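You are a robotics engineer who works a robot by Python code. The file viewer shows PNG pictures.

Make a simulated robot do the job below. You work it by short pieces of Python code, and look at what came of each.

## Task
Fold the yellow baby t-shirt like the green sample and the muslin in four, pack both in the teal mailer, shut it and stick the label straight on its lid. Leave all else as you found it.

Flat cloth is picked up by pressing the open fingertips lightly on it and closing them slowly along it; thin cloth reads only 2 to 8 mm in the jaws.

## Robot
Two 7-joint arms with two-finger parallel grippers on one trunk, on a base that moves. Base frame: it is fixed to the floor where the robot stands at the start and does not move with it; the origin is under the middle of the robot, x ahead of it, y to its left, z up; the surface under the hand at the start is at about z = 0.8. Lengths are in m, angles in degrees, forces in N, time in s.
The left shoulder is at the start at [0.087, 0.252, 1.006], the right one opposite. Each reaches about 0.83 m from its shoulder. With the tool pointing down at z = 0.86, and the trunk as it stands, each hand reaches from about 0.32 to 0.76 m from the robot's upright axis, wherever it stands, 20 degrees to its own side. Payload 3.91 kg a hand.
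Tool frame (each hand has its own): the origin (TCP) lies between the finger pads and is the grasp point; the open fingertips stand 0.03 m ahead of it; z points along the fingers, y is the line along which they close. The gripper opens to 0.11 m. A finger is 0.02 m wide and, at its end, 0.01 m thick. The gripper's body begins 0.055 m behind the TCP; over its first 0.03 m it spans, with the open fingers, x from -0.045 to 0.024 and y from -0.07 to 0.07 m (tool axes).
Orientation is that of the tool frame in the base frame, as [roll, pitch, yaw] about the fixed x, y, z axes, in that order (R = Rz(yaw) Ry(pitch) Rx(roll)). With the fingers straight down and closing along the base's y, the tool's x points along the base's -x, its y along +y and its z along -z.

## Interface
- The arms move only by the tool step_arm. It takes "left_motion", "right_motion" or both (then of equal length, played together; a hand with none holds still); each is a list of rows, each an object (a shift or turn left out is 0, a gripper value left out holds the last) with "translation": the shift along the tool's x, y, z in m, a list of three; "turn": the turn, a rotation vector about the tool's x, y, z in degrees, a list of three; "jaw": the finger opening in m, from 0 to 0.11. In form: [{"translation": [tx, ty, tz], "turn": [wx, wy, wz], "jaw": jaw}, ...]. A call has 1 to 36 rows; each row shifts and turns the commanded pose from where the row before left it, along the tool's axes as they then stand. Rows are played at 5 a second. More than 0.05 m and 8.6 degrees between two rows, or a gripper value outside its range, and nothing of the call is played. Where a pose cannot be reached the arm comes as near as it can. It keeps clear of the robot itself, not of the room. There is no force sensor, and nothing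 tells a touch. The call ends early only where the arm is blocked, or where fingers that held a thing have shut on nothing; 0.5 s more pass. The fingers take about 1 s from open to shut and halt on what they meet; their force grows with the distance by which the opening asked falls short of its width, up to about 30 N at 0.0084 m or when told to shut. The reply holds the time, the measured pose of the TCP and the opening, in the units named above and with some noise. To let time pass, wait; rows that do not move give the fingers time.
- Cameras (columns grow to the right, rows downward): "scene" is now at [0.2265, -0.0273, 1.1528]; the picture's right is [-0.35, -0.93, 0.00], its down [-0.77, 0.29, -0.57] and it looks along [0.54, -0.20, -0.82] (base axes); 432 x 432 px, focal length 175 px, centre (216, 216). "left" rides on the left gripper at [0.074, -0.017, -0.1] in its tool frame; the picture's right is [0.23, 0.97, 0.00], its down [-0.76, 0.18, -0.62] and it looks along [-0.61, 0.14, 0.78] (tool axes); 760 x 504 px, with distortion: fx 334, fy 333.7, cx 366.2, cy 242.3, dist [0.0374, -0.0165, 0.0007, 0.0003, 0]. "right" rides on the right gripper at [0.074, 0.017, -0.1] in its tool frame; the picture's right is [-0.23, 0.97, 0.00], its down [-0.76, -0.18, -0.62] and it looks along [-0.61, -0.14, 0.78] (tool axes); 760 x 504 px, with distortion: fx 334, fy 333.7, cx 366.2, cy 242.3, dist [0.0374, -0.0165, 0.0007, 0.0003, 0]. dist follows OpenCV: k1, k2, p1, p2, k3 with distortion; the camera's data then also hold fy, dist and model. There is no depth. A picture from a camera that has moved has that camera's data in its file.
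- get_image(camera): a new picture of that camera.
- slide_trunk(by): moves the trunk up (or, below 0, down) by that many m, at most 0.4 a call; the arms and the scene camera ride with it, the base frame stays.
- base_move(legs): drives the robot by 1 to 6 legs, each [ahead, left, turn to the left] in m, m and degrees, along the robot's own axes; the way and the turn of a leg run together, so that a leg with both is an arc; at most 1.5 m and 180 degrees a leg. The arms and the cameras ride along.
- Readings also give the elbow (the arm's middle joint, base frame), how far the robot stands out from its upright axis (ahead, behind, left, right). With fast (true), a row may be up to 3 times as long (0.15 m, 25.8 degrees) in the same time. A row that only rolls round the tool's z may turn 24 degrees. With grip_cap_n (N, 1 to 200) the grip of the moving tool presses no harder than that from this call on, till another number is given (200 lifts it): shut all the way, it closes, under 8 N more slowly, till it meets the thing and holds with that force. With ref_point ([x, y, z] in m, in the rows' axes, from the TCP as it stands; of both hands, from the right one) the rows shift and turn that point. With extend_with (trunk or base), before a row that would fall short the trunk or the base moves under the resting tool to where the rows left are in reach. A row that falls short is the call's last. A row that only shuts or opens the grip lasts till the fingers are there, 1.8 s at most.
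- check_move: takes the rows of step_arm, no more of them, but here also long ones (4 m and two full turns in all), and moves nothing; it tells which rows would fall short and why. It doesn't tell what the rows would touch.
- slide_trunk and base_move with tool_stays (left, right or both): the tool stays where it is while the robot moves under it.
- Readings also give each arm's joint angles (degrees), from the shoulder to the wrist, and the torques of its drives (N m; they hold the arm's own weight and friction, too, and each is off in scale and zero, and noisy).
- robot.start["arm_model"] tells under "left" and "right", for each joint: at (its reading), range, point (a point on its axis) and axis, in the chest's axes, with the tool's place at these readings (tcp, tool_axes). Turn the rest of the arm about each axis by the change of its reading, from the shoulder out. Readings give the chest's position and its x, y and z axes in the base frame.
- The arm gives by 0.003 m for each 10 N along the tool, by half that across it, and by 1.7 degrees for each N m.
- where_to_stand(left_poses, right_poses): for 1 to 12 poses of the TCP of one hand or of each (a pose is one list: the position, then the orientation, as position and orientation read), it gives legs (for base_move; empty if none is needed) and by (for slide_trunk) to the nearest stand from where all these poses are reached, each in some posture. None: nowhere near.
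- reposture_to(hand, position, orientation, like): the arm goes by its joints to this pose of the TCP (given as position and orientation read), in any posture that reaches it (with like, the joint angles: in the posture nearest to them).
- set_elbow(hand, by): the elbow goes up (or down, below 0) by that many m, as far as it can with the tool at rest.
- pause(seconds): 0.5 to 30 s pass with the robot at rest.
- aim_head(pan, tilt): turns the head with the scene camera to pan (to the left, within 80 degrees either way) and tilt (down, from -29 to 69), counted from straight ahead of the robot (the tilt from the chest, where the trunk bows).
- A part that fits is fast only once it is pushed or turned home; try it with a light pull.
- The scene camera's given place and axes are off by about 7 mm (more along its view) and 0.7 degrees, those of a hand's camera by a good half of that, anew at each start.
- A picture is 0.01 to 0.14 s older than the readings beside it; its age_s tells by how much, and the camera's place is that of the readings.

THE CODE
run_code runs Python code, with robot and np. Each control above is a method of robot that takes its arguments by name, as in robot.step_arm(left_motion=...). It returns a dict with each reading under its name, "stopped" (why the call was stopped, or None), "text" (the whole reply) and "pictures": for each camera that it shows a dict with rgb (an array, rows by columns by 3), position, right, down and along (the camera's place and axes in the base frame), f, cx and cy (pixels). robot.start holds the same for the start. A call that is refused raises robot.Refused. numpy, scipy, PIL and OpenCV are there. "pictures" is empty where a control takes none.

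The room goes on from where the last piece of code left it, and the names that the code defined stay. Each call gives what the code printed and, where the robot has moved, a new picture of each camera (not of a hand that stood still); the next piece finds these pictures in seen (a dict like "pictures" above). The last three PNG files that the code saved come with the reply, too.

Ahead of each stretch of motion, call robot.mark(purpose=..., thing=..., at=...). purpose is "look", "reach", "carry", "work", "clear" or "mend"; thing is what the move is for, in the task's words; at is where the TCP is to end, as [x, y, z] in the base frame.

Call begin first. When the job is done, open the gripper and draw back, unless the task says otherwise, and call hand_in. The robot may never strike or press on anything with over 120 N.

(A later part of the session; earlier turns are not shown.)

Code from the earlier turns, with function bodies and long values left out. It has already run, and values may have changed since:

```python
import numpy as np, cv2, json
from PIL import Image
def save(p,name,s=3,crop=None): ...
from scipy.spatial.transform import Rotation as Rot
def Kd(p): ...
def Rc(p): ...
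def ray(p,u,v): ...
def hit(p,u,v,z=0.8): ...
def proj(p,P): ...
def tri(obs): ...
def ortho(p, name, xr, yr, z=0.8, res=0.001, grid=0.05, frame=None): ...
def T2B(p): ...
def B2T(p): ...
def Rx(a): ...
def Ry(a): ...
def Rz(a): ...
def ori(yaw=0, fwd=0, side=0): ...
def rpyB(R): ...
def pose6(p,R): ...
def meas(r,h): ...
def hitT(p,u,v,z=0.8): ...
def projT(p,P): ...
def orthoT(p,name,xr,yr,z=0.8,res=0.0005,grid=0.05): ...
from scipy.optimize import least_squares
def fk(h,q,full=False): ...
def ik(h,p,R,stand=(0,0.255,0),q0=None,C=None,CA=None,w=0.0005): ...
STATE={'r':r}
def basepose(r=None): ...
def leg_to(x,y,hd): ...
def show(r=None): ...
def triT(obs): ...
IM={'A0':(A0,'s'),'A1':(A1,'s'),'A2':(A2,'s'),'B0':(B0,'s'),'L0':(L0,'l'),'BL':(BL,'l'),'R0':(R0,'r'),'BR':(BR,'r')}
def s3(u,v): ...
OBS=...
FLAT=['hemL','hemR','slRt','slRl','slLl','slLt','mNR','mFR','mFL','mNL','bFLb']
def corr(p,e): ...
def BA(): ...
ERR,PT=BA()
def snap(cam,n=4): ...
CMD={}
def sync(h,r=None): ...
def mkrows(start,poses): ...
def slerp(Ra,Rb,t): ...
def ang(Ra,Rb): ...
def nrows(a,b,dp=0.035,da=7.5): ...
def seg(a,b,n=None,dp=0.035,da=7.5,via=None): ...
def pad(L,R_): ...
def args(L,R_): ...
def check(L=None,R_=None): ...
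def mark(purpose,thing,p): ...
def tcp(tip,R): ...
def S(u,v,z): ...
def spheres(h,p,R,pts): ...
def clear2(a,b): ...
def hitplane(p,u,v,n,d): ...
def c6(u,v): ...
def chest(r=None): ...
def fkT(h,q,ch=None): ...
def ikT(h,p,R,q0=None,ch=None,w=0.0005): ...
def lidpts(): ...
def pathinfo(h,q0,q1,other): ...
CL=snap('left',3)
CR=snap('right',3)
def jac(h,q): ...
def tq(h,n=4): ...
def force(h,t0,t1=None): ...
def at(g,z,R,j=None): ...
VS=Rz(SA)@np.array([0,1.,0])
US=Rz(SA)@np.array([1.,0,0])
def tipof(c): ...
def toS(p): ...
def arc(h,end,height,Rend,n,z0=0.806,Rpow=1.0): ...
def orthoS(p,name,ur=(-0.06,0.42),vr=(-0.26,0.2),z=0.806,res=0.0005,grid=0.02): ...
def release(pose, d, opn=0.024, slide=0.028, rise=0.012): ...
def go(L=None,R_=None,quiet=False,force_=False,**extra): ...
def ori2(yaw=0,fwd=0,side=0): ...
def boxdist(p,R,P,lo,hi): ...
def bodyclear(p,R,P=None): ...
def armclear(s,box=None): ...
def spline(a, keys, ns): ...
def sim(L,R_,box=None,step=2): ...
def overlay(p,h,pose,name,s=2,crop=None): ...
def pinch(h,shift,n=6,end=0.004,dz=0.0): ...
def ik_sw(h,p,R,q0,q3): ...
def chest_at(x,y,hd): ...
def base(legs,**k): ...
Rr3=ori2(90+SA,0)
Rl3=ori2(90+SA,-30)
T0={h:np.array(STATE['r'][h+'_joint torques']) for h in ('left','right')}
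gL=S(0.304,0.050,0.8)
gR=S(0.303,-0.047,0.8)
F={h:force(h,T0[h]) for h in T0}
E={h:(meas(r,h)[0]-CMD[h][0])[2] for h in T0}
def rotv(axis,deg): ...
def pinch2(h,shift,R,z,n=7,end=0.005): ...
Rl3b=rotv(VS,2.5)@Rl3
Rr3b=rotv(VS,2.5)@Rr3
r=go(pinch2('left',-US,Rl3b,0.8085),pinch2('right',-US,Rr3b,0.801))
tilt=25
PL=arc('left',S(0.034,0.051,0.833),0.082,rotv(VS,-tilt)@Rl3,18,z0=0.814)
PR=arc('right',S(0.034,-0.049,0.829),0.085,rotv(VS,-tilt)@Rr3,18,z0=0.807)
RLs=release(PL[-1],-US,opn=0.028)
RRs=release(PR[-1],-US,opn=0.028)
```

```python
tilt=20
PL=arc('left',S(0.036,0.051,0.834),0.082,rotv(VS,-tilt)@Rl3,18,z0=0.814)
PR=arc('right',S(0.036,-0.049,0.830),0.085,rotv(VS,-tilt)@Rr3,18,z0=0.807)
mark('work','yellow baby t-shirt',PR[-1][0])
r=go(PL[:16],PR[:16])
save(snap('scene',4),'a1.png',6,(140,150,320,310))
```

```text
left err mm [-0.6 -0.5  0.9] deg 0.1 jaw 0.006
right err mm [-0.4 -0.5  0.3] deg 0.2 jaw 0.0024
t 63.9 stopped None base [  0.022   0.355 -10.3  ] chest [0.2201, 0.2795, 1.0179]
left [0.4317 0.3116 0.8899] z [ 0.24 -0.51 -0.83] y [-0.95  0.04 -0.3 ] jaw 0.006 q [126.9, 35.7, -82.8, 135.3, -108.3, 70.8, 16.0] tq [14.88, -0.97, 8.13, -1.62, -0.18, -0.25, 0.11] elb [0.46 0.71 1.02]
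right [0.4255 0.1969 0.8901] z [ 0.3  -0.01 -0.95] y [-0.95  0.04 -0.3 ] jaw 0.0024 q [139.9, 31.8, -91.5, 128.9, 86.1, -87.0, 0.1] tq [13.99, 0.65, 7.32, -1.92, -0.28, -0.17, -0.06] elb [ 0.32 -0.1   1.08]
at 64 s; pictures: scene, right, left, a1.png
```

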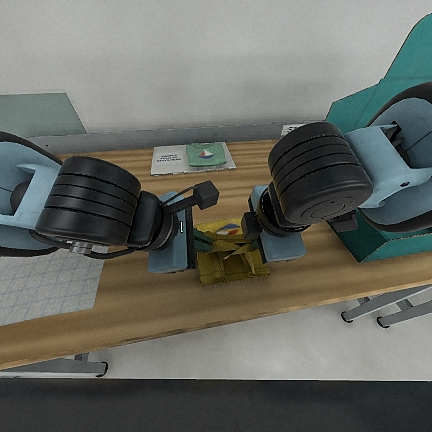

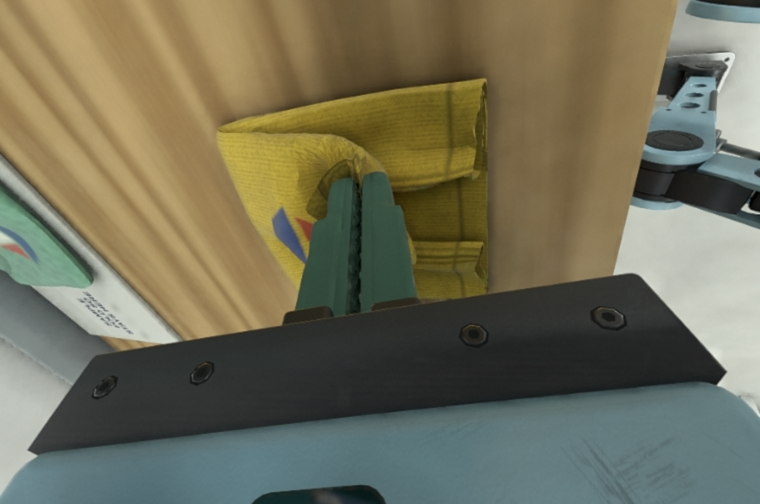

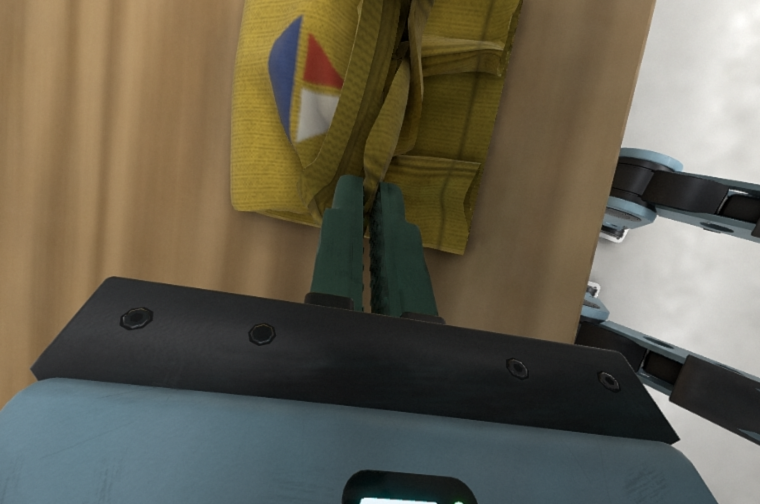

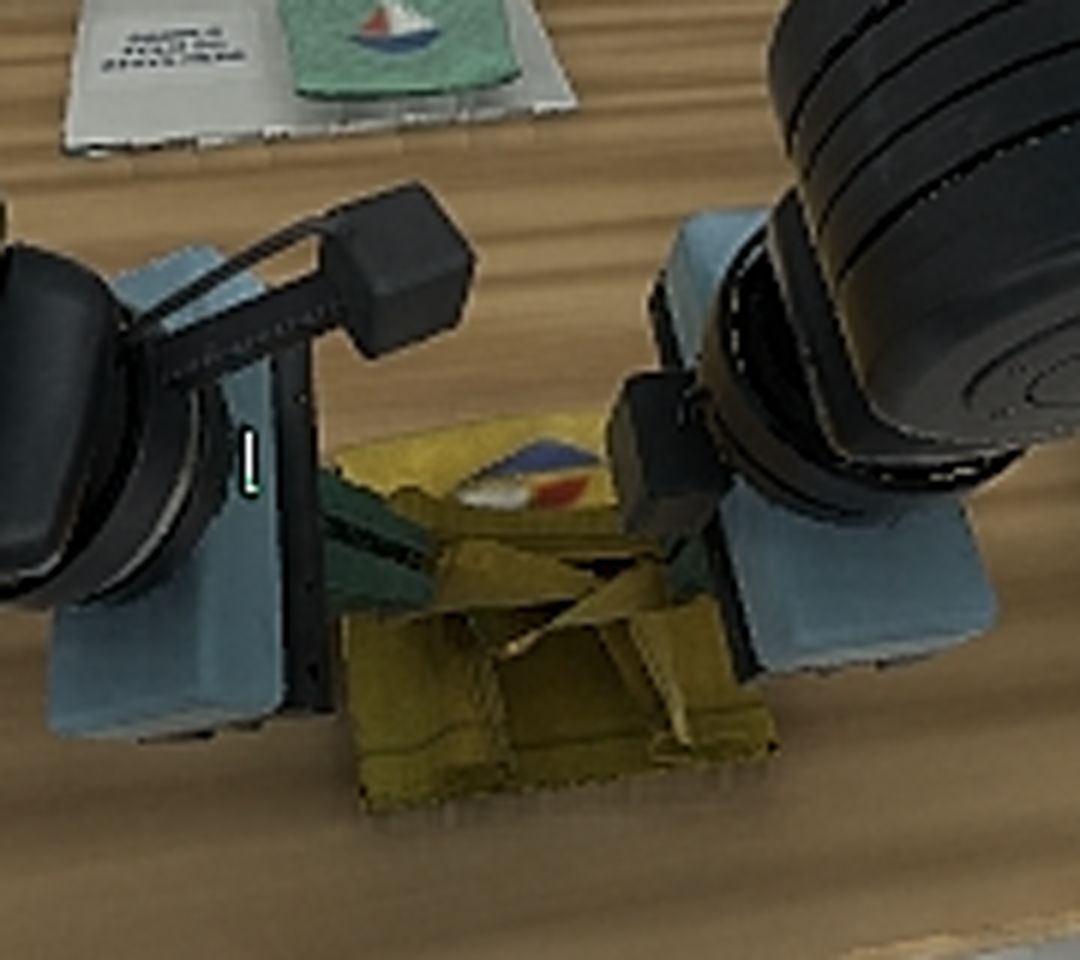

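```python
orthoS(snap('right',2),'o1.png',(-0.06,0.24),(-0.14,0.14),z=0.810,res=0.0004)
def openwide(pose,Rend,du,dz,j,n=4):
    t=tipof(pose);out=[]
    for i in range(1,n+1):
        f=i/n;R=slerp(pose[1],Rend,f);out.append((tcp(t+US*du*f+[0,0,dz*f],R),R,0.004+(j-0.004)*f))
    return out
OL=openwide(PL[-1],rotv(VS,-4)@Rl3,0.010,0.008,0.085);OR=openwide(PR[-1],rotv(VS,-4)@Rr3,0.010,0.008,0.085)
r=go(PL[16:]+OL,PR[16:]+OR)
save(snap('scene',4),'a1.png',6,(140,150,320,310))
```

```text
left err mm [ 0.2 -0.3  0.9] deg 0.2 jaw 0.0845
right err mm [-0.1 -0.8 -0.2] deg 0.2 jaw 0.0847
t 65.5 stopped None base [  0.022   0.355 -10.3  ] chest [0.2204, 0.2793, 1.0168]
left [0.4358 0.3116 0.8688] z [ 0.04 -0.5  -0.87] y [-1.    0.05 -0.07] jaw 0.0845 q [123.8, 36.7, -82.7, 128.4, -95.8, 67.1, 9.5] tq [15.03, -0.12, 8.65, -0.67, -0.08, -0.49, 0.15] elb [0.46 0.71 1.  ]
right [0.43   0.1962 0.8677] z [ 0.07 -0.   -1.  ] y [-1.    0.05 -0.07] jaw 0.0847 q [136.6, 30.4, -92.3, 119.9, 96.2, -87.5, -8.2] tq [15.0, 0.1, 7.84, -1.02, -0.21, -0.08, 0.01] elb [ 0.33 -0.1   1.06]
at 66 s; pictures: scene, right, left, o1.png, a1.png
```

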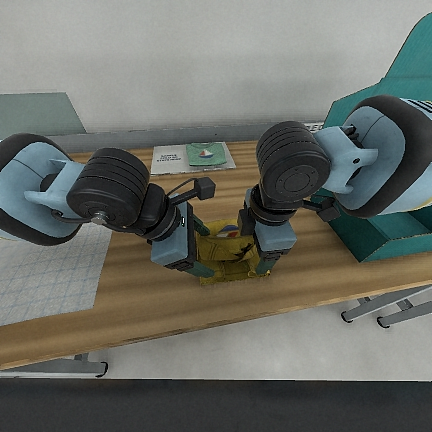

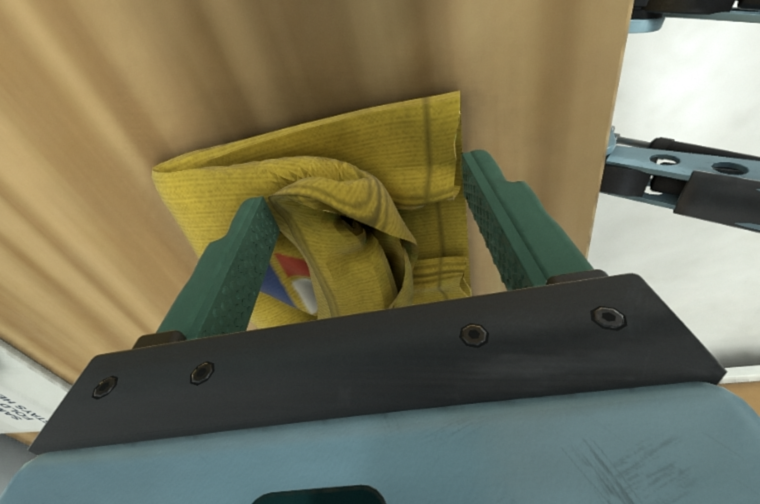

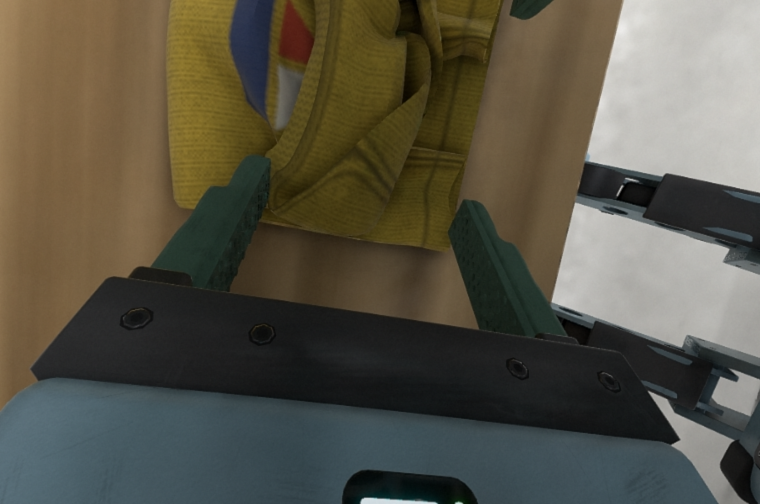

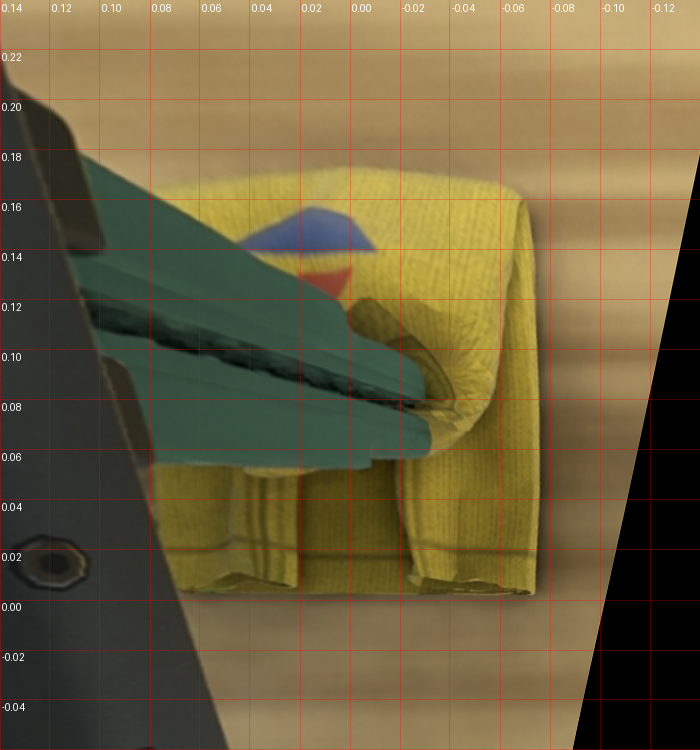

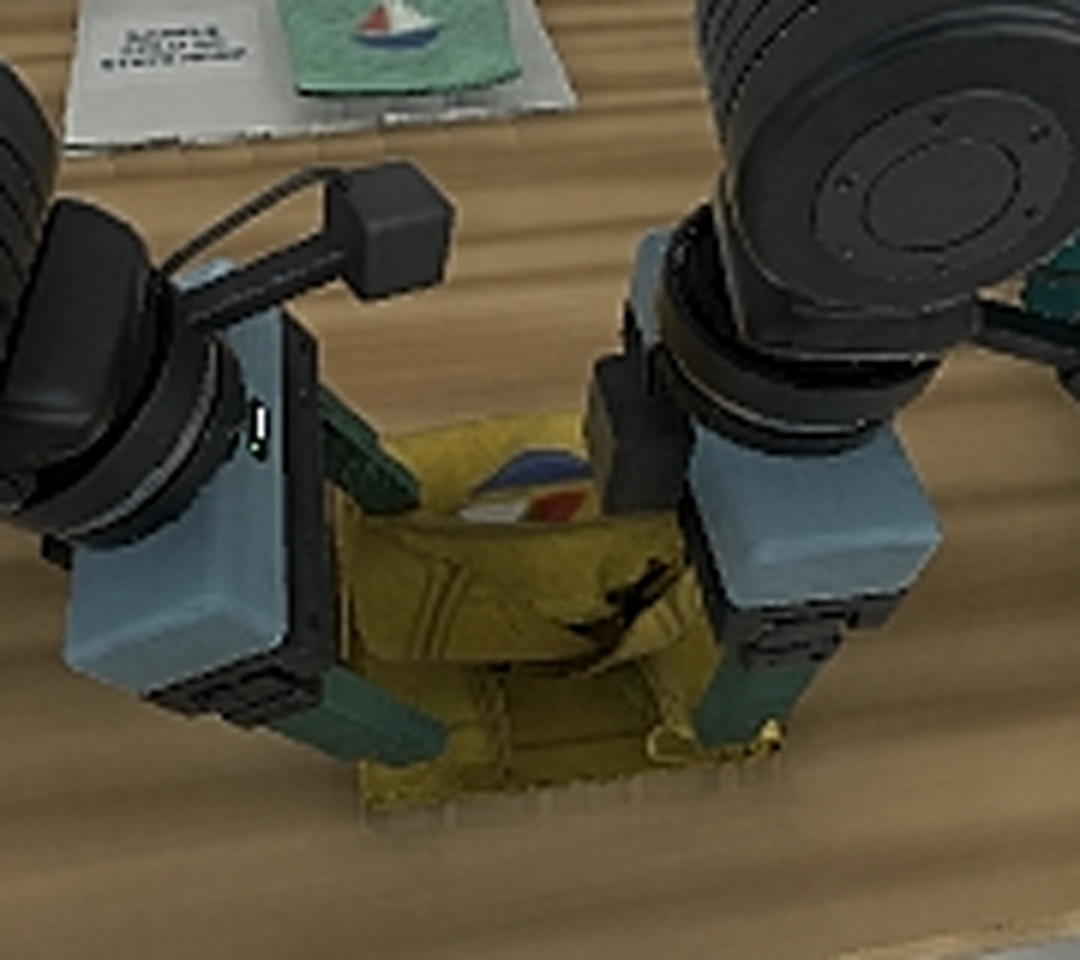

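```python
GL=snap('left',3);GR=snap('right',3);GS=snap('scene',4)
save(GL,'a1.png',3,(140,0,520,280));save(GR,'a2.png',3,(130,70,510,350))
```

```text
at 66 s; pictures: a1.png, a2.png
```

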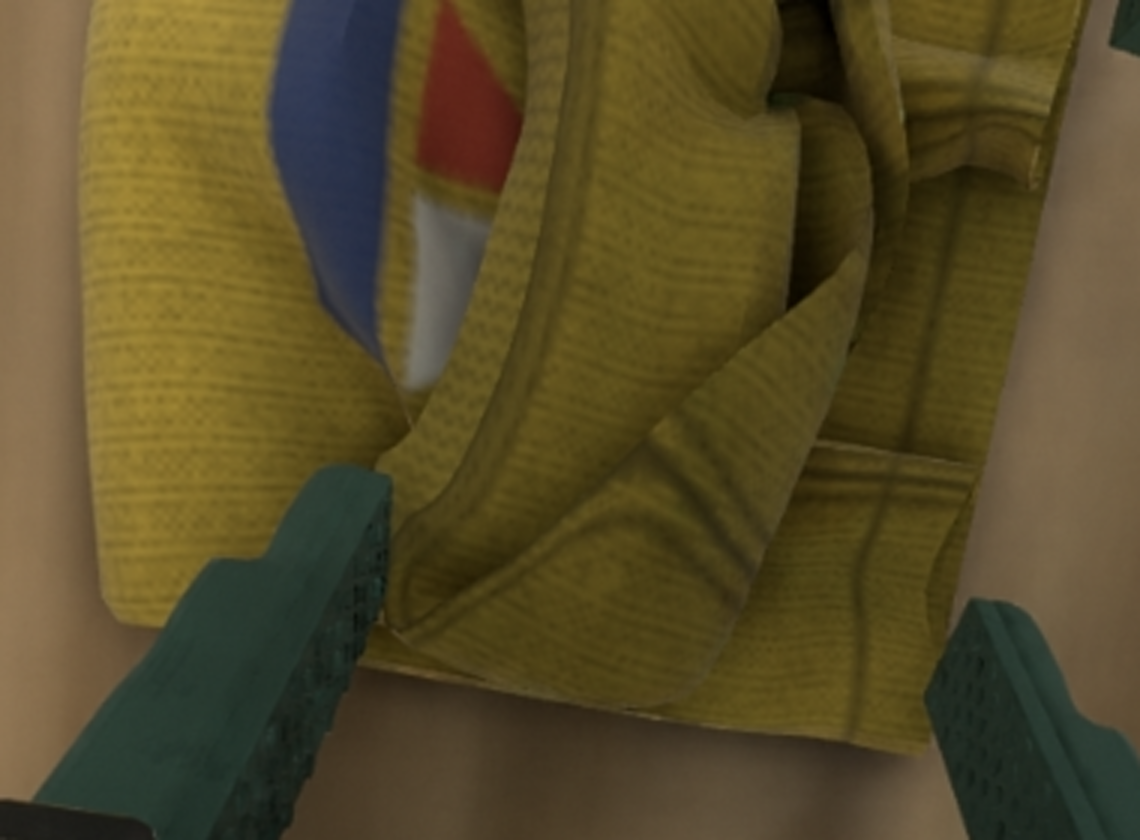

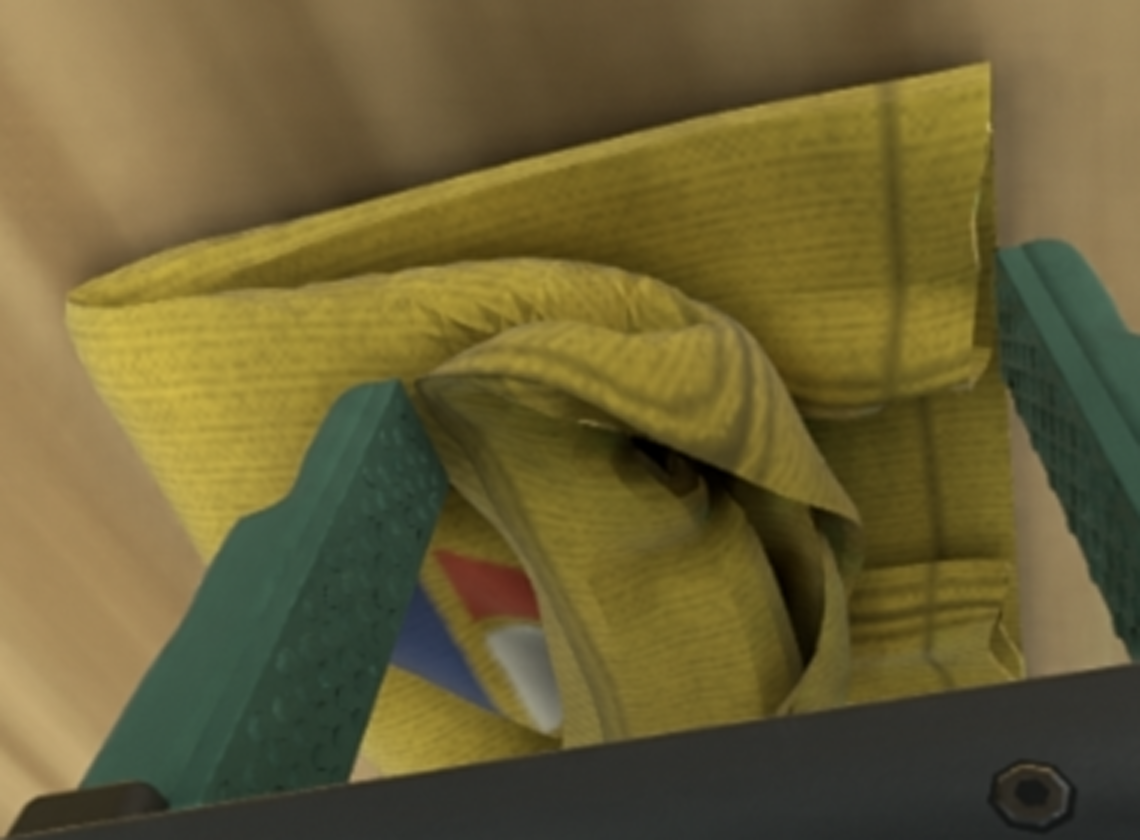

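```python
def cr(c,s): return lambda u,v:(c[0]+(u+.5)/s-.5,c[1]+(v+.5)/s-.5)
l=cr((140,0),3);rr=cr((130,70),3)
def triS(obs):
    X,e=tri(obs);return toS(B2T(X)).round(4),np.round(e,4)
print('red outer',triS([(GL,*l(440,0)),(GR,*rr(435,548))]))
print('red inner',triS([(GL,*l(416,163)),(GR,*rr(474,620))]))
print('white inner',triS([(GL,*l(415,196)),(GR,*rr(486,632))]))
print('white outer',triS([(GL,*l(408,390)),(GR,*rr(545,735))]))
print('hem flapL',triS([(GL,*l(975,466)),(GR,*rr(1008,561))]))
print('hem flapR',triS([(GL,*l(1040,190)),(GR,*rr(975,385))]))
print('dent',triS([(GL,*l(768,102)),(GR,*rr(712,490))]))
sc=cr((140,150),6)
print('shoulder L',triS([(GL,*l(405,640)),(GS,*sc(362,520))]))
for z in (0.82,0.83,0.84,0.85): print(z,[toS(hitT(GL,*l(*uv),z))[:2].round(3) for uv in ((378,462),(405,640),(525,100),(82,150),(110,615),(800,250))],[toS(hitT(GR,*rr(*uv),z))[:2].round(3) for uv in ((418,380),(540,640),(68,300))])
for h in CMD: print(toS(tipof(CMD[h])))
```

```text
red outer (array([ 0.0983, -0.0227,  0.8349]), array([0.0045, 0.0045]))
red inner (array([ 0.0996, -0.0023,  0.8319]), array([0.0049, 0.0049]))
white inner (array([0.0993, 0.002 , 0.831 ]), array([0.0048, 0.0048]))
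white outer (array([0.096 , 0.0297, 0.834 ]), array([0.0052, 0.0052]))
hem flapL (array([0.0013, 0.0211, 0.8115]), array([0.0037, 0.0037]))
hem flapR (array([ 0.0039, -0.0232,  0.8153]), array([0.005, 0.005]))
dent (array([ 0.0503, -0.0213,  0.8296]), array([0.0042, 0.0042]))
shoulder L (array([0.0815, 0.0646, 0.8539]), array([0.0013, 0.0013]))
0.82 [array([0.097, 0.042]), array([0.089, 0.07 ]), array([ 0.083, -0.017]), array([0.147, 0.005]), array([0.136, 0.075]), array([ 0.036, -0.004])] [array([ 0.1  , -0.047]), array([0.101, 0.016]), array([ 0.15 , -0.072])]
0.83 [array([0.095, 0.042]), array([0.087, 0.068]), array([ 0.081, -0.013]), array([0.142, 0.007]), array([0.131, 0.073]), array([ 0.037, -0.001])] [array([ 0.095, -0.052]), array([0.095, 0.007]), array([ 0.142, -0.076])]
0.84 [array([0.092, 0.043]), array([0.085, 0.067]), array([ 0.079, -0.009]), array([0.136, 0.01 ]), array([0.127, 0.072]), array([0.038, 0.002])] [array([ 0.09 , -0.057]), array([ 0.09 , -0.003]), array([ 0.133, -0.079])]
0.85 [array([0.09 , 0.043]), array([0.083, 0.066]), array([ 0.078, -0.005]), array([0.131, 0.013]), array([0.122, 0.07 ]), array([0.039, 0.005])] [array([ 0.084, -0.063]), array([ 0.085, -0.012]), array([ 0.124, -0.083])]
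[0.046 0.051 0.842]
[ 0.046 -0.049  0.838]
at 66 s; pictures: none, as the robot has not moved
```

```python
def stroke(h,R0,v,keys,j=0.085):
    out=[]
    for u,z,t in keys:
        R=rotv(VS,t)@R0;y=R[:,1]*np.sign(R[:,1]@US);F=S(u,v,z);out.append((tcp(F-y*j/2,R),R,j))
    return out
K=[(0.094,0.838,3),(0.096,0.834,10),(0.090,0.832,17),(0.078,0.831,23),(0.063,0.830,26),(0.048,0.829,26),(0.033,0.828,26)]
SL=stroke('left',Rl3,0.049,[(u,z+0.004,t) for u,z,t in K]);SR=stroke('right',Rr3,-0.047,K)
sim(SL,SR,step=3)
mark('work','yellow baby t-shirt',SR[-1][0])
r=go(SL,SR)
save(snap('scene',4),'a1.png',6,(140,150,320,310))
```

```text
0  | l [122  36 -81 123 -88  67   5] e0.000 body 0.303 arm 0.263(13) | r [135  28 -92 113 102 -90 -13] e0.000 body 0.170 arm 0.115(21) | LR 0.024 (13, 12)
3  | l [118  35 -77 113 -69  72  -1] e0.000 body 0.305 arm 0.245(13) | r [ 132   24  -90   99  117 -100  -21] e0.000 body 0.160 arm 0.084(17) | LR 0.024 (13, 12)
6  | l [117  36 -77 120 -69  69   5] e0.000 body 0.320 arm 0.260(13) | r [131  27 -90 107 121 -98 -15] e0.000 body 0.181 arm 0.093(21) | LR 0.024 (13, 12)
left err mm [-0.6 -0.2  0.4] deg 0.3 jaw 0.0845
right err mm [-0.9 -1.3  0.1] deg 0.4 jaw 0.0847
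t 67.4 stopped None base [  0.022   0.355 -10.3  ] chest [0.22, 0.2794, 1.0185]
left [0.3969 0.3114 0.8744] z [-0.4  -0.48 -0.78] y [-0.9   0.04  0.44] jaw 0.0845 q [118.0, 35.8, -78.7, 119.9, -68.1, 68.0, 5.1] tq [16.24, -0.21, 8.82, -0.54, 0.57, -0.28, 0.12] elb [0.46 0.71 0.98]
right [0.3934 0.1994 0.8737] z [-0.43  0.02 -0.9 ] y [-0.9   0.04  0.43] jaw 0.0847 q [131.4, 27.1, -90.5, 107.4, 120.6, -97.7, -15.5] tq [15.75, -0.17, 8.05, -0.85, 0.45, -0.21, -0.04] elb [ 0.34 -0.08  1.04]
at 68 s; pictures: scene, right, left, a1.png
```

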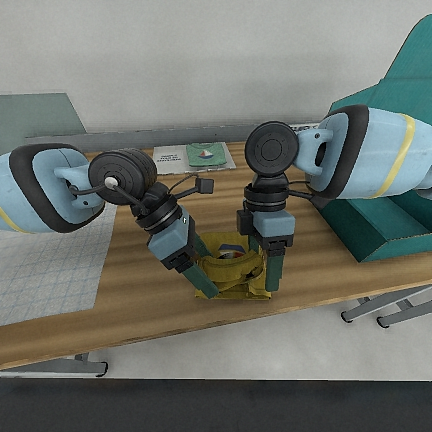

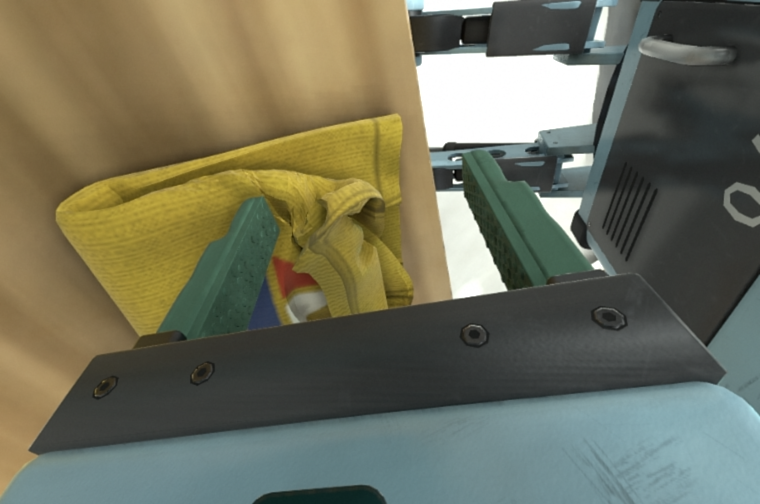

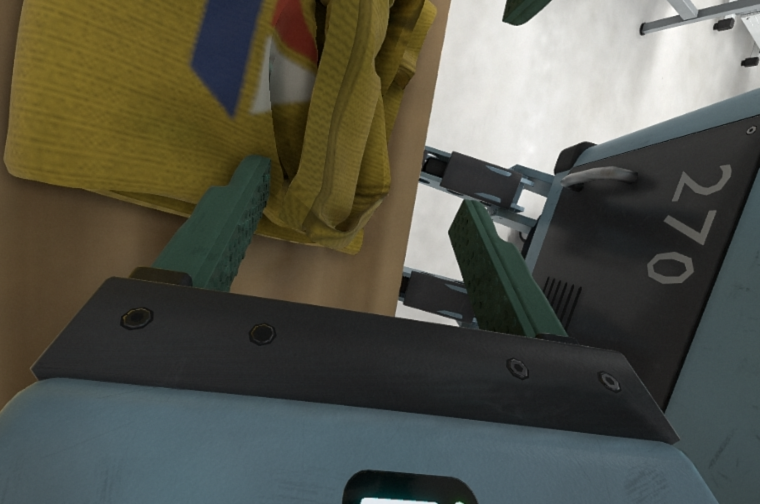

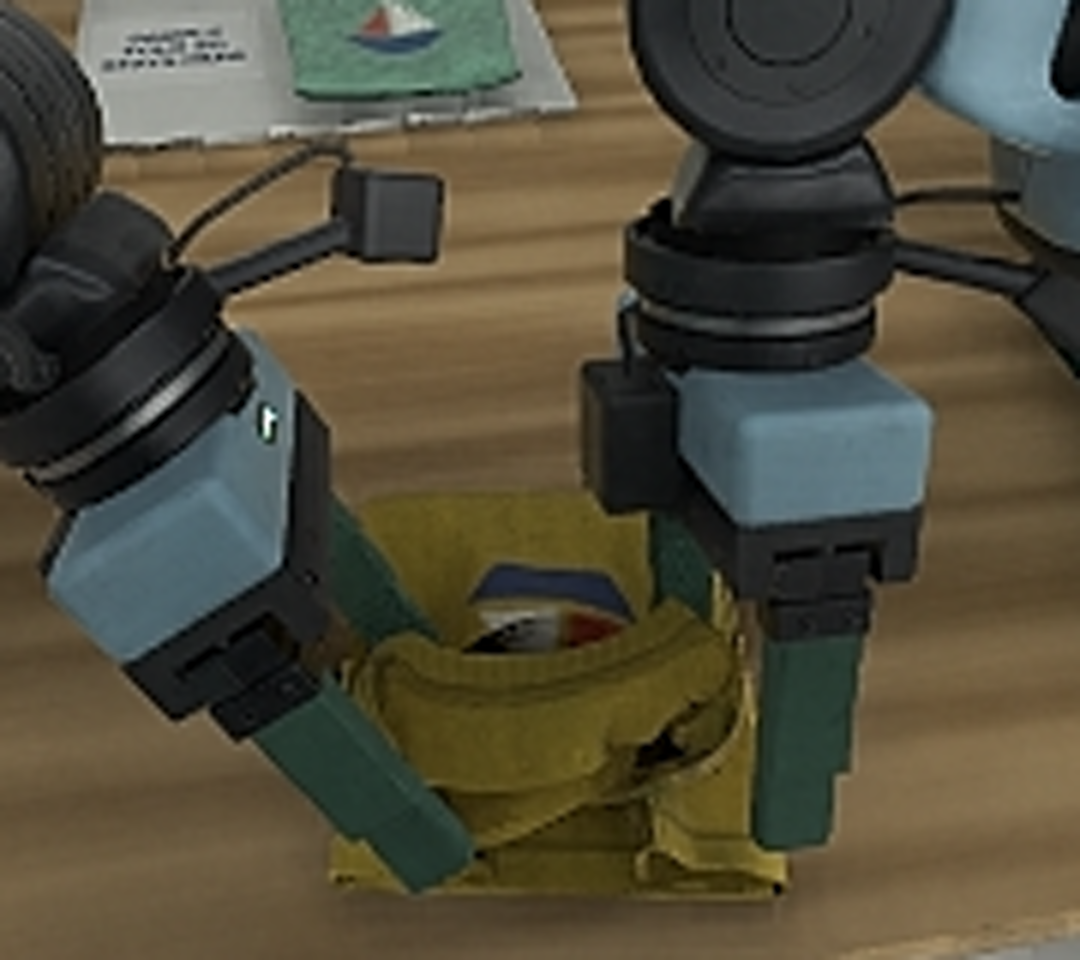

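```python
HL=snap('left',3);HR=snap('right',3);HS=snap('scene',4)
def drawfingers(p,h,name,s=4,crop=(200,120,540,330)):
    P,R=meas(STATE['r'],h);j=STATE['r'][h+'_grip_width']
    im=cv2.resize(p['rgb'],None,fx=s,fy=s,interpolation=cv2.INTER_CUBIC)
    for sg in (-1,1):
        c=np.array([P+R@[x,sg*j/2,z] for x,z in ((.01,-0.02),(.01,.03),(-.01,.03),(-.01,-0.02))])
        uv=(projT(p,c)+.5)*s-.5;cv2.polylines(im,[np.round(uv).astype(np.int32)],False,(255,0,0),1)
    Image.fromarray(im[crop[1]*s:crop[3]*s,crop[0]*s:crop[2]*s]).save(name)
drawfingers(HL,'left','a1.png',crop=(180,0,560,330),s=3);drawfingers(HR,'right','a2.png',crop=(180,90,560,330),s=3)
orthoS(HS,'o1.png',(-0.1,0.2),(-0.14,0.14),z=0.806,res=0.0004)
```

```text
at 68 s; pictures: a1.png, a2.png, o1.png
```

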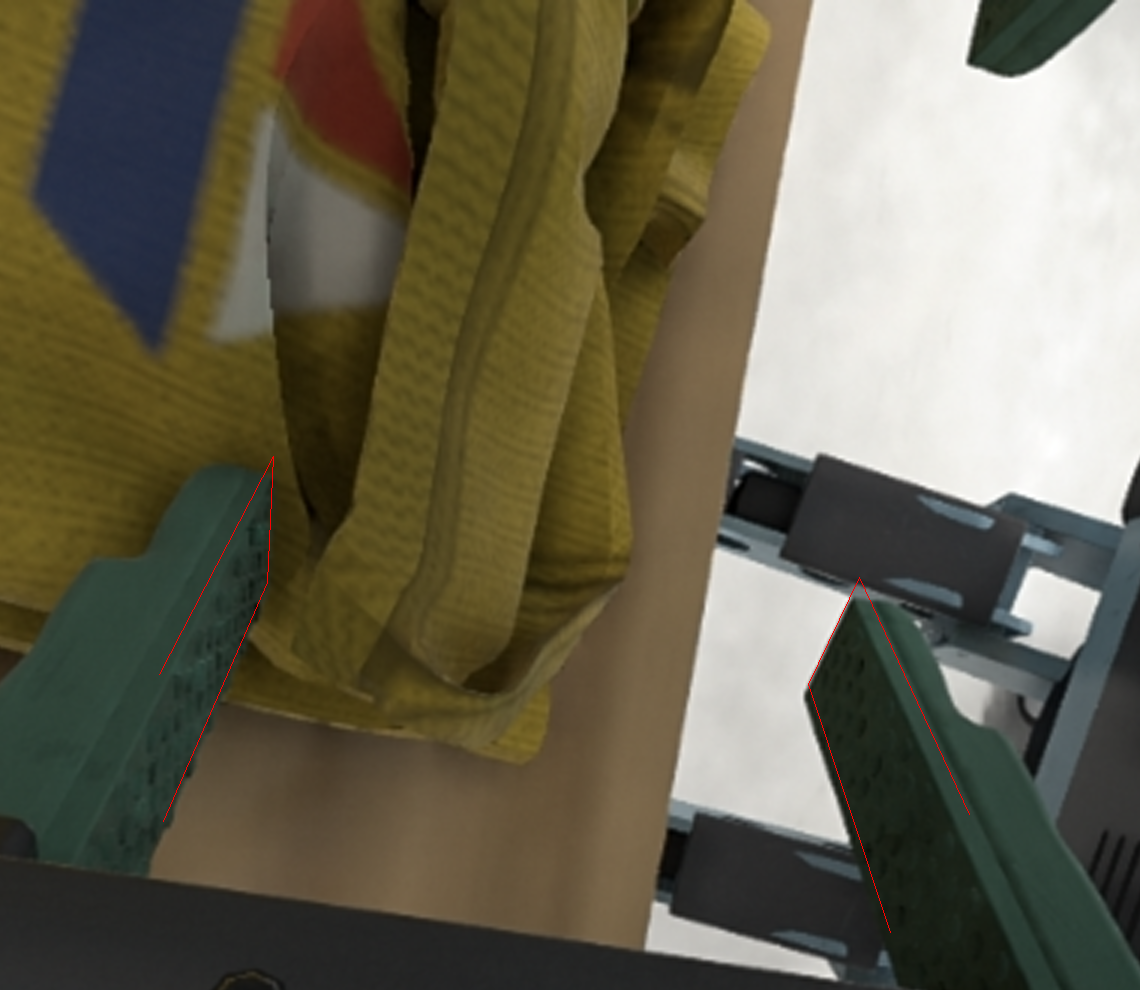

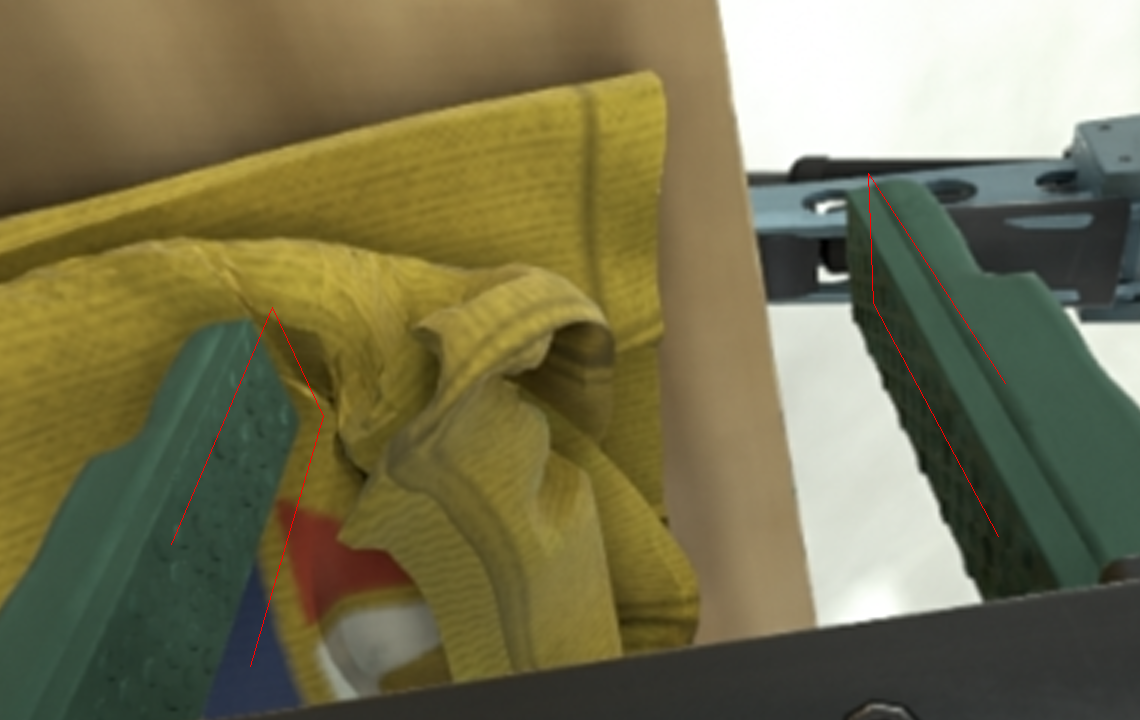

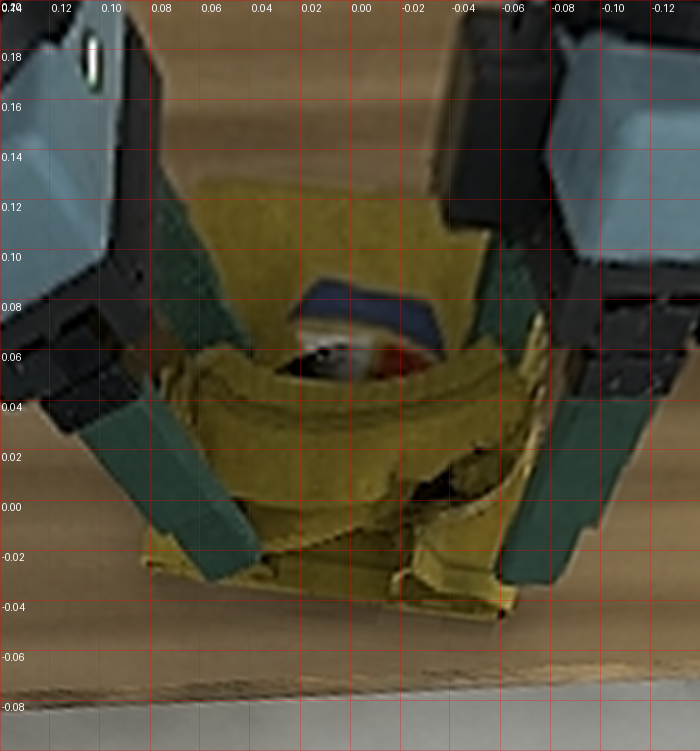

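```python
def uncorr(p,e):
    q=dict(p);R=Rot.from_rotvec(e[:3]).as_matrix().T@Rc(p);q['position']=np.array(p['position'])-R.T@e[3:6];q['right'],q['down'],q['along']=R;return q
l=cr((180,0),3);rr=cr((180,90),3)
FING=[]
for h,p,pts in (('left',HL,((-1,l(270,475),l(268,592)),(1,l(853,600),l(807,695)))),('right',HR,((-1,rr(250,320),rr(299,417)),(1,rr(848,192),rr(853,315))))):
    P,R=meas(STATE['r'],h);j=STATE['r'][h+'_grip_width']
    for sg,a,b in pts:
        for x,uv in ((0.009,a),(-0.009,b)): FING.append((uncorr(p,ERR[h[0]]),h[0],T2B(P+R@[x,sg*j/2,0.03]),np.array(uv)))
for k,p,c in (('CL',CL,'l'),('CR',CR,'r')): IM[k]=(uncorr(p,ERR[c]),c)
OBS['hemR']['CR']=(393,20);OBS['slRt']['CR']=(363,273);OBS['slRl']['CR']=(388,222);OBS['slLl']['CR']=(736,162);OBS['slLt']['CR']=(752,211)
OBS['slLl']['CL']=(375,16);OBS['slLt']['CL']=(421,178);OBS['mFR']['CL']=(533,218);OBS['bFLb']['CR']=(215,75)
def BA():
    names=list(OBS);X0=[tri([(IM[k][0],*uv) for k,uv in OBS[n].items()])[0] for n in names]
    def f(x):
        E={'s':x[:6],'l':x[6:12],'r':x[12:18]};zt=x[18];X=x[19:].reshape(-1,3);res=[]
        cs={k:corr(p,E[c]) for k,(p,c) in IM.items()}
        for n,P in zip(names,X):
            for k,uv in OBS[n].items(): res+=list((proj(cs[k],P)[0]-uv)/(0.7 if IM[k][1]=='s' else 2.0))
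            if n in FLAT: res.append((P[2]-zt-(0.003 if n[0] in 'hs' else 0.001 if n[0]=='m' else 0))/0.0015)
        for p,c,P,uv in FING: res+=list((proj(corr(p,E[c]),P)[0]-uv)/1.0)
        for c,sr,stt in (('s',0.7,0.006),('l',0.4,0.003),('r',0.4,0.003)):
            res+=list(E[c][:3]/np.radians(sr))+list(E[c][3:]/stt)
        return np.array(res)
    s=least_squares(f,np.r_[np.zeros(18),0.8,np.ravel(X0)],loss='soft_l1',x_scale=0.01)
    x=s.x;print('rms',np.sqrt(np.mean(s.fun**2)),'zt',x[18])
    E={'s':x[:6],'l':x[6:12],'r':x[12:18]}
    for c in E: print(c,np.degrees(E[c][:3]).round(2),E[c][3:].round(4))
    PT={n:B2T(P) for n,P in zip(names,x[19:].reshape(-1,3))}
    print({n:PT[n].round(4).tolist() for n in PT})
    print([(proj(corr(p,E[c]),P)[0]-uv).round(1).tolist() for p,c,P,uv in FING])
    return E,PT
ERR_old=ERR;ERR,PT=BA()
HL=snap('left',3);HR=snap('right',3);HS=snap('scene',4)
print('collar R',triS([(HS,*sc(680,600)),(HR,*rr(340,540))]))
print('collar L',triS([(HS,*sc(410,630)),(HL,*l(350,512))]))
print('hull L',triS([(HS,*sc(470,600)),(HL,*l(160,352))]))
print('red base',triS([(HR,*rr(318,622)),(HL,*l(280,75))]))
print('dent',triS([(HR,*rr(585,475)),(HL,*l(590,215))]))
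for z in (0.84,0.85,0.86,0.87): print(z,[toS(hitT(HL,*l(*uv),z))[:2].round(3) for uv in ((350,512),(370,695),(250,630),(410,230),(620,570))],[toS(hitT(HR,*rr(*uv),z))[:2].round(3) for uv in ((340,540),(390,460),(420,325),(600,340))])
```

```text
rms 0.6610656759071796 zt 0.7998204163563569
s [-0.35 -0.29  0.66] [ 0.0015  0.0062 -0.0059]
l [ 0.7   0.26 -0.24] [ 0.0006 -0.0043  0.001 ]
r [-0.28  0.14  0.2 ] [ 0.0023 -0.0012  0.0047]
{'hemL': [0.395, 0.3798, 0.8027], 'hemR': [0.3819, 0.1142, 0.8011], 'slRt': [0.637, 0.0175, 0.8037], 'slRl': [0.5686, 0.066, 0.8031], 'slLl': [0.5857, 0.4084, 0.8035], 'slLt': [0.6605, 0.4504, 0.8025], 'mNR': [0.3805, 0.5207, 0.801], 'mFR': [0.6806, 0.5336, 0.8006], 'mFL': [0.6667, 0.8356, 0.8009], 'mNL': [0.365, 0.8193, 0.8008], 'bFLb': [0.3805, -0.0438, 0.7998], 'bFLt': [0.3807, -0.0425, 0.8856], 'bFRt': [0.3825, -0.3043, 0.8858], 'bBLt': [0.5925, -0.0411, 0.8893], 'bBRt': [0.59, -0.2972, 0.8934], 'flLt': [0.5958, 0.0236, 1.0634], 'lidL': [0.5908, -0.0531, 1.0986]}
[[0.1, 1.8], [-0.9, -0.1], [0.1, -0.6], [0.1, -0.7], [0.6, -0.1], [0.3, 0.3], [-0.2, 0.6], [0.2, -1.7]]
collar R (array([ 0.0332, -0.04  ,  0.8606]), array([0.0018, 0.0018]))
collar L (array([0.0313, 0.0466, 0.8601]), array([0.0032, 0.0032]))
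hull L (array([0.0508, 0.0282, 0.8423]), array([0.0011, 0.0011]))
red base (array([ 0.0421, -0.0074,  0.8376]), array([0.002, 0.002]))
dent (array([-0.0083, -0.0081,  0.8345]), array([0.0002, 0.0002]))
0.84 [array([0.024, 0.043]), array([0.016, 0.068]), array([0.035, 0.061]), array([0.022, 0.005]), array([-0.023,  0.043])] [array([ 0.035, -0.023]), array([ 0.023, -0.033]), array([ 0.012, -0.052]), array([-0.015, -0.037])]
0.85 [array([0.027, 0.043]), array([0.021, 0.067]), array([0.038, 0.06 ]), array([0.025, 0.008]), array([-0.016,  0.043])] [array([ 0.035, -0.031]), array([ 0.024, -0.04 ]), array([ 0.013, -0.057]), array([-0.011, -0.043])]
0.86 [array([0.031, 0.043]), array([0.025, 0.065]), array([0.041, 0.059]), array([0.029, 0.011]), array([-0.009,  0.044])] [array([ 0.035, -0.038]), array([ 0.025, -0.046]), array([ 0.015, -0.062]), array([-0.007, -0.05 ])]
0.87 [array([0.035, 0.044]), array([0.029, 0.063]), array([0.044, 0.058]), array([0.033, 0.014]), array([-0.002,  0.044])] [array([ 0.035, -0.046]), array([ 0.025, -0.053]), array([ 0.017, -0.068]), array([-0.003, -0.056])]
at 68 s; pictures: none, as the robot has not moved
```

```python
def stroke2(R0,keys):
    out=[]
    for u,v,z,t,j in keys:
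        R=rotv(VS,t)@R0;y=R[:,1]*np.sign(R[:,1]@US);F=S(u,v,z);out.append((tcp(F-y*max(j,0.003)/2,R),R,j))
    return out
K=[(0.038,0.838,26,0.070),(0.040,0.846,26,0.055),(0.034,0.847,26,0.040),(0.027,0.847,26,0.027),(0.021,0.846,26,0.015),(0.017,0.845,26,0.005),(0.017,0.845,26,0.0)]
SL=stroke2(Rl3,[(u,0.049,z+0.002,t,j) for u,z,t,j in K]);SR=stroke2(Rr3,[(u,-0.043,z,t,j) for u,z,t,j in K])
sim(SL,SR,step=6)
mark('mend','yellow baby t-shirt',SR[-1][0])
r=go(SL,SR)
save(snap('scene',4),'a1.png',6,(140,170,320,330))
```

```text
0  | l [118  36 -78 118 -67  69   3] e0.000 body 0.314 arm 0.255(13) | r [132  25 -90 104 121 -99 -17] e0.000 body 0.176 arm 0.098(21) | LR 0.02 (13, 12)
6  | l [117  36 -79 116 -67  69   1] e0.000 body 0.313 arm 0.251(13) | r [131  25 -91 102 120 -99 -18] e0.000 body 0.173 arm 0.093(17) | LR 0.02 (13, 12)
left err mm [-0.3 -1.  -0.3] deg 0.3 jaw 0.0024
right err mm [-0.8 -1.2  0.5] deg 0.1 jaw 0.0022
t 69.4 stopped None base [  0.022   0.355 -10.3  ] chest [0.22, 0.2794, 1.0182]
left [0.4181 0.3097 0.8707] z [-0.4  -0.48 -0.78] y [-0.9   0.04  0.44] jaw 0.0024 q [117.3, 35.2, -78.3, 115.6, -67.3, 69.8, 1.2] tq [16.37, -0.86, 8.87, -0.4, 0.55, -0.31, 0.15] elb [0.46 0.7  0.97]
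right [0.4145 0.2026 0.8731] z [-0.44  0.02 -0.9 ] y [-0.9   0.04  0.44] jaw 0.0022 q [131.8, 24.8, -91.5, 102.1, 120.5, -98.8, -18.5] tq [17.28, 0.01, 8.14, -0.74, 0.36, -0.19, 0.0] elb [ 0.35 -0.07  1.04]
at 69 s; pictures: scene, right, left, a1.png
```

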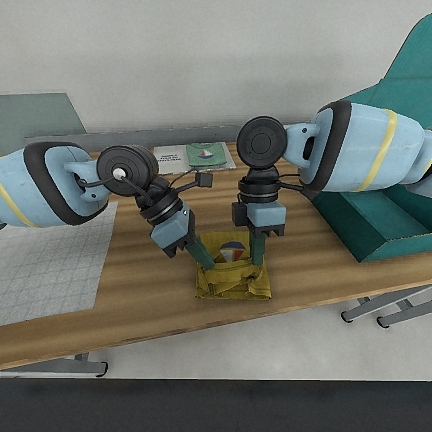

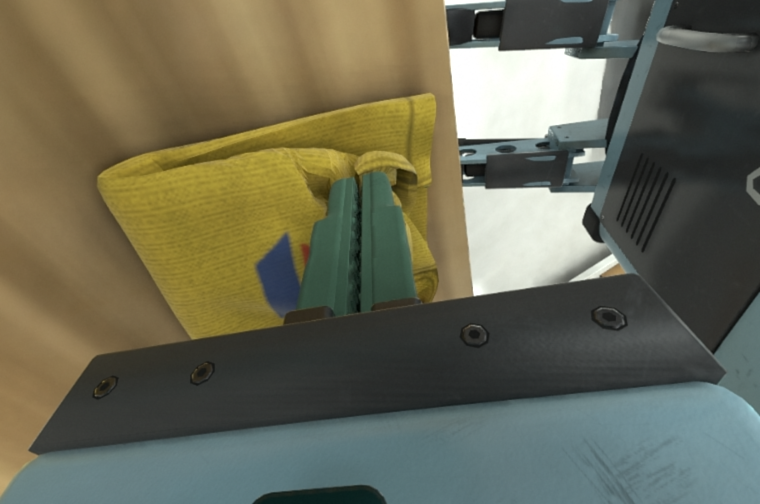

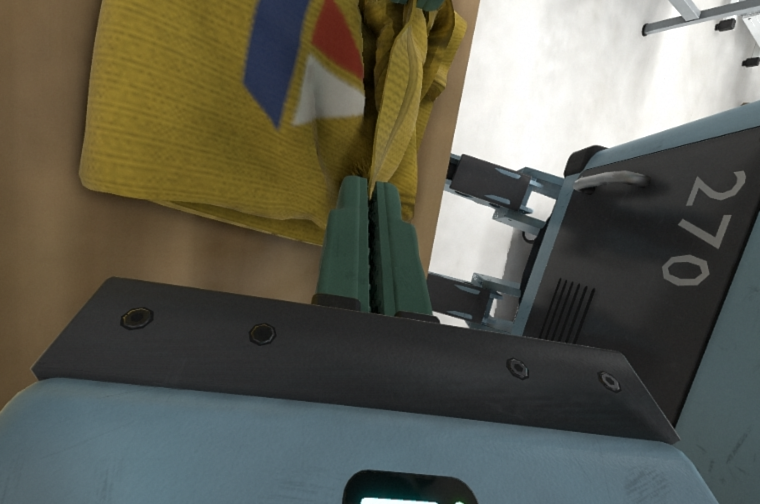

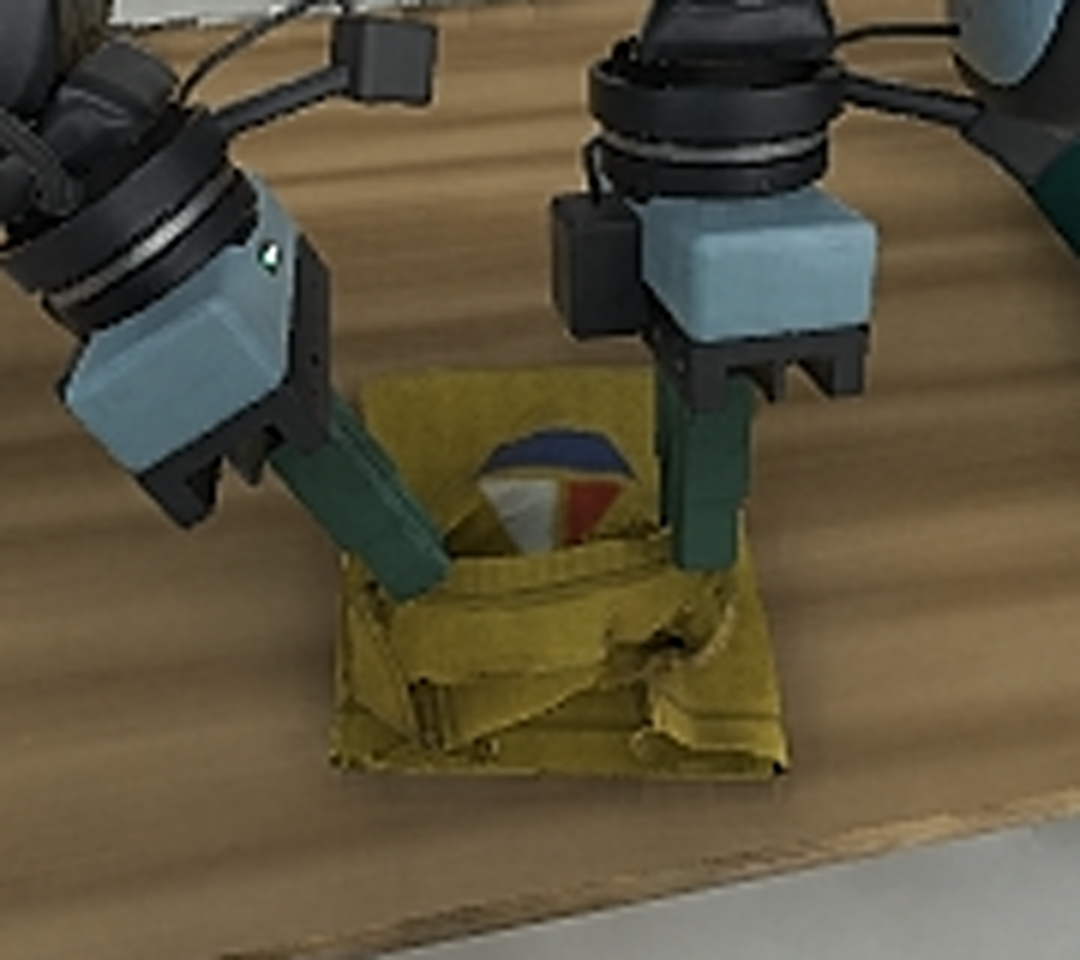

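```python
def tips(R0,keys):
    out=[]
    for u,v,z,t in keys:
        R=rotv(VS,t)@R0;out.append((tcp(S(u,v,z),R),R,None))
    return out
K=[(0.013,0.853,23),(0.008,0.862,19),(0.002,0.867,15),(-0.005,0.866,10),(-0.012,0.859,5),(-0.018,0.850,0),(-0.022,0.840,-5),(-0.024,0.831,-9)]
SL=tips(Rl3,[(u+0.006*(i+1)/8,0.049+0.010*(i+1)/8,z+0.003,t) for i,(u,z,t) in enumerate(K)]);SR=tips(Rr3,[(u-0.005*(i+1)/8,-0.043+0.008*(i+1)/8,z,t) for i,(u,z,t) in enumerate(K)])
sim(SL,SR,step=7);check(SL,SR)
mark('mend','yellow baby t-shirt',SR[-1][0])
r=go(SL,SR)
IS=snap('scene',4);save(IS,'a1.png',6,(140,190,320,350));orthoS(IS,'o1.png',(-0.1,0.2),(-0.14,0.14),z=0.81,res=0.0004)
```

```text
0  | l [119  36 -78 118 -69  69   3] e0.000 body 0.313 arm 0.256(13) | r [133  25 -91 105 119 -98 -17] e0.000 body 0.176 arm 0.102(17) | LR 0.02 (13, 12)
7  | l [ 119   35  -80  143 -109   74   24] e0.000 body 0.348 arm 0.331(13) | r [135  29 -89 137  91 -89  11] e0.000 body 0.233 arm 0.115(21) | LR 0.025 (13, 12)
CHECK: every row is in reach
left err mm [-0.4 -1.   0. ] deg 0.3 jaw 0.0024
right err mm [-0.8 -0.6 -0.2] deg 0.2 jaw 0.0022
t 71.5 stopped None base [  0.022   0.355 -10.3  ] chest [0.22, 0.2794, 1.0186]
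left [0.3694 0.3219 0.8597] z [ 0.11 -0.5  -0.86] y [-0.99  0.05 -0.15] jaw 0.0024 q [125.6, 35.2, -86.4, 142.7, -107.7, 68.8, 26.1] tq [13.55, -0.87, 7.43, -1.31, -0.16, -0.16, 0.14] elb [0.47 0.7  1.01]
right [0.3525 0.214  0.8604] z [ 0.15 -0.01 -0.99] y [-0.99  0.05 -0.15] jaw 0.0022 q [139.1, 29.0, -93.5, 137.0, 91.8, -84.9, 10.4] tq [13.23, 1.08, 6.79, -1.59, -0.13, -0.17, -0.07] elb [ 0.33 -0.09  1.08]
at 71 s; pictures: scene, right, left, a1.png, o1.png
```

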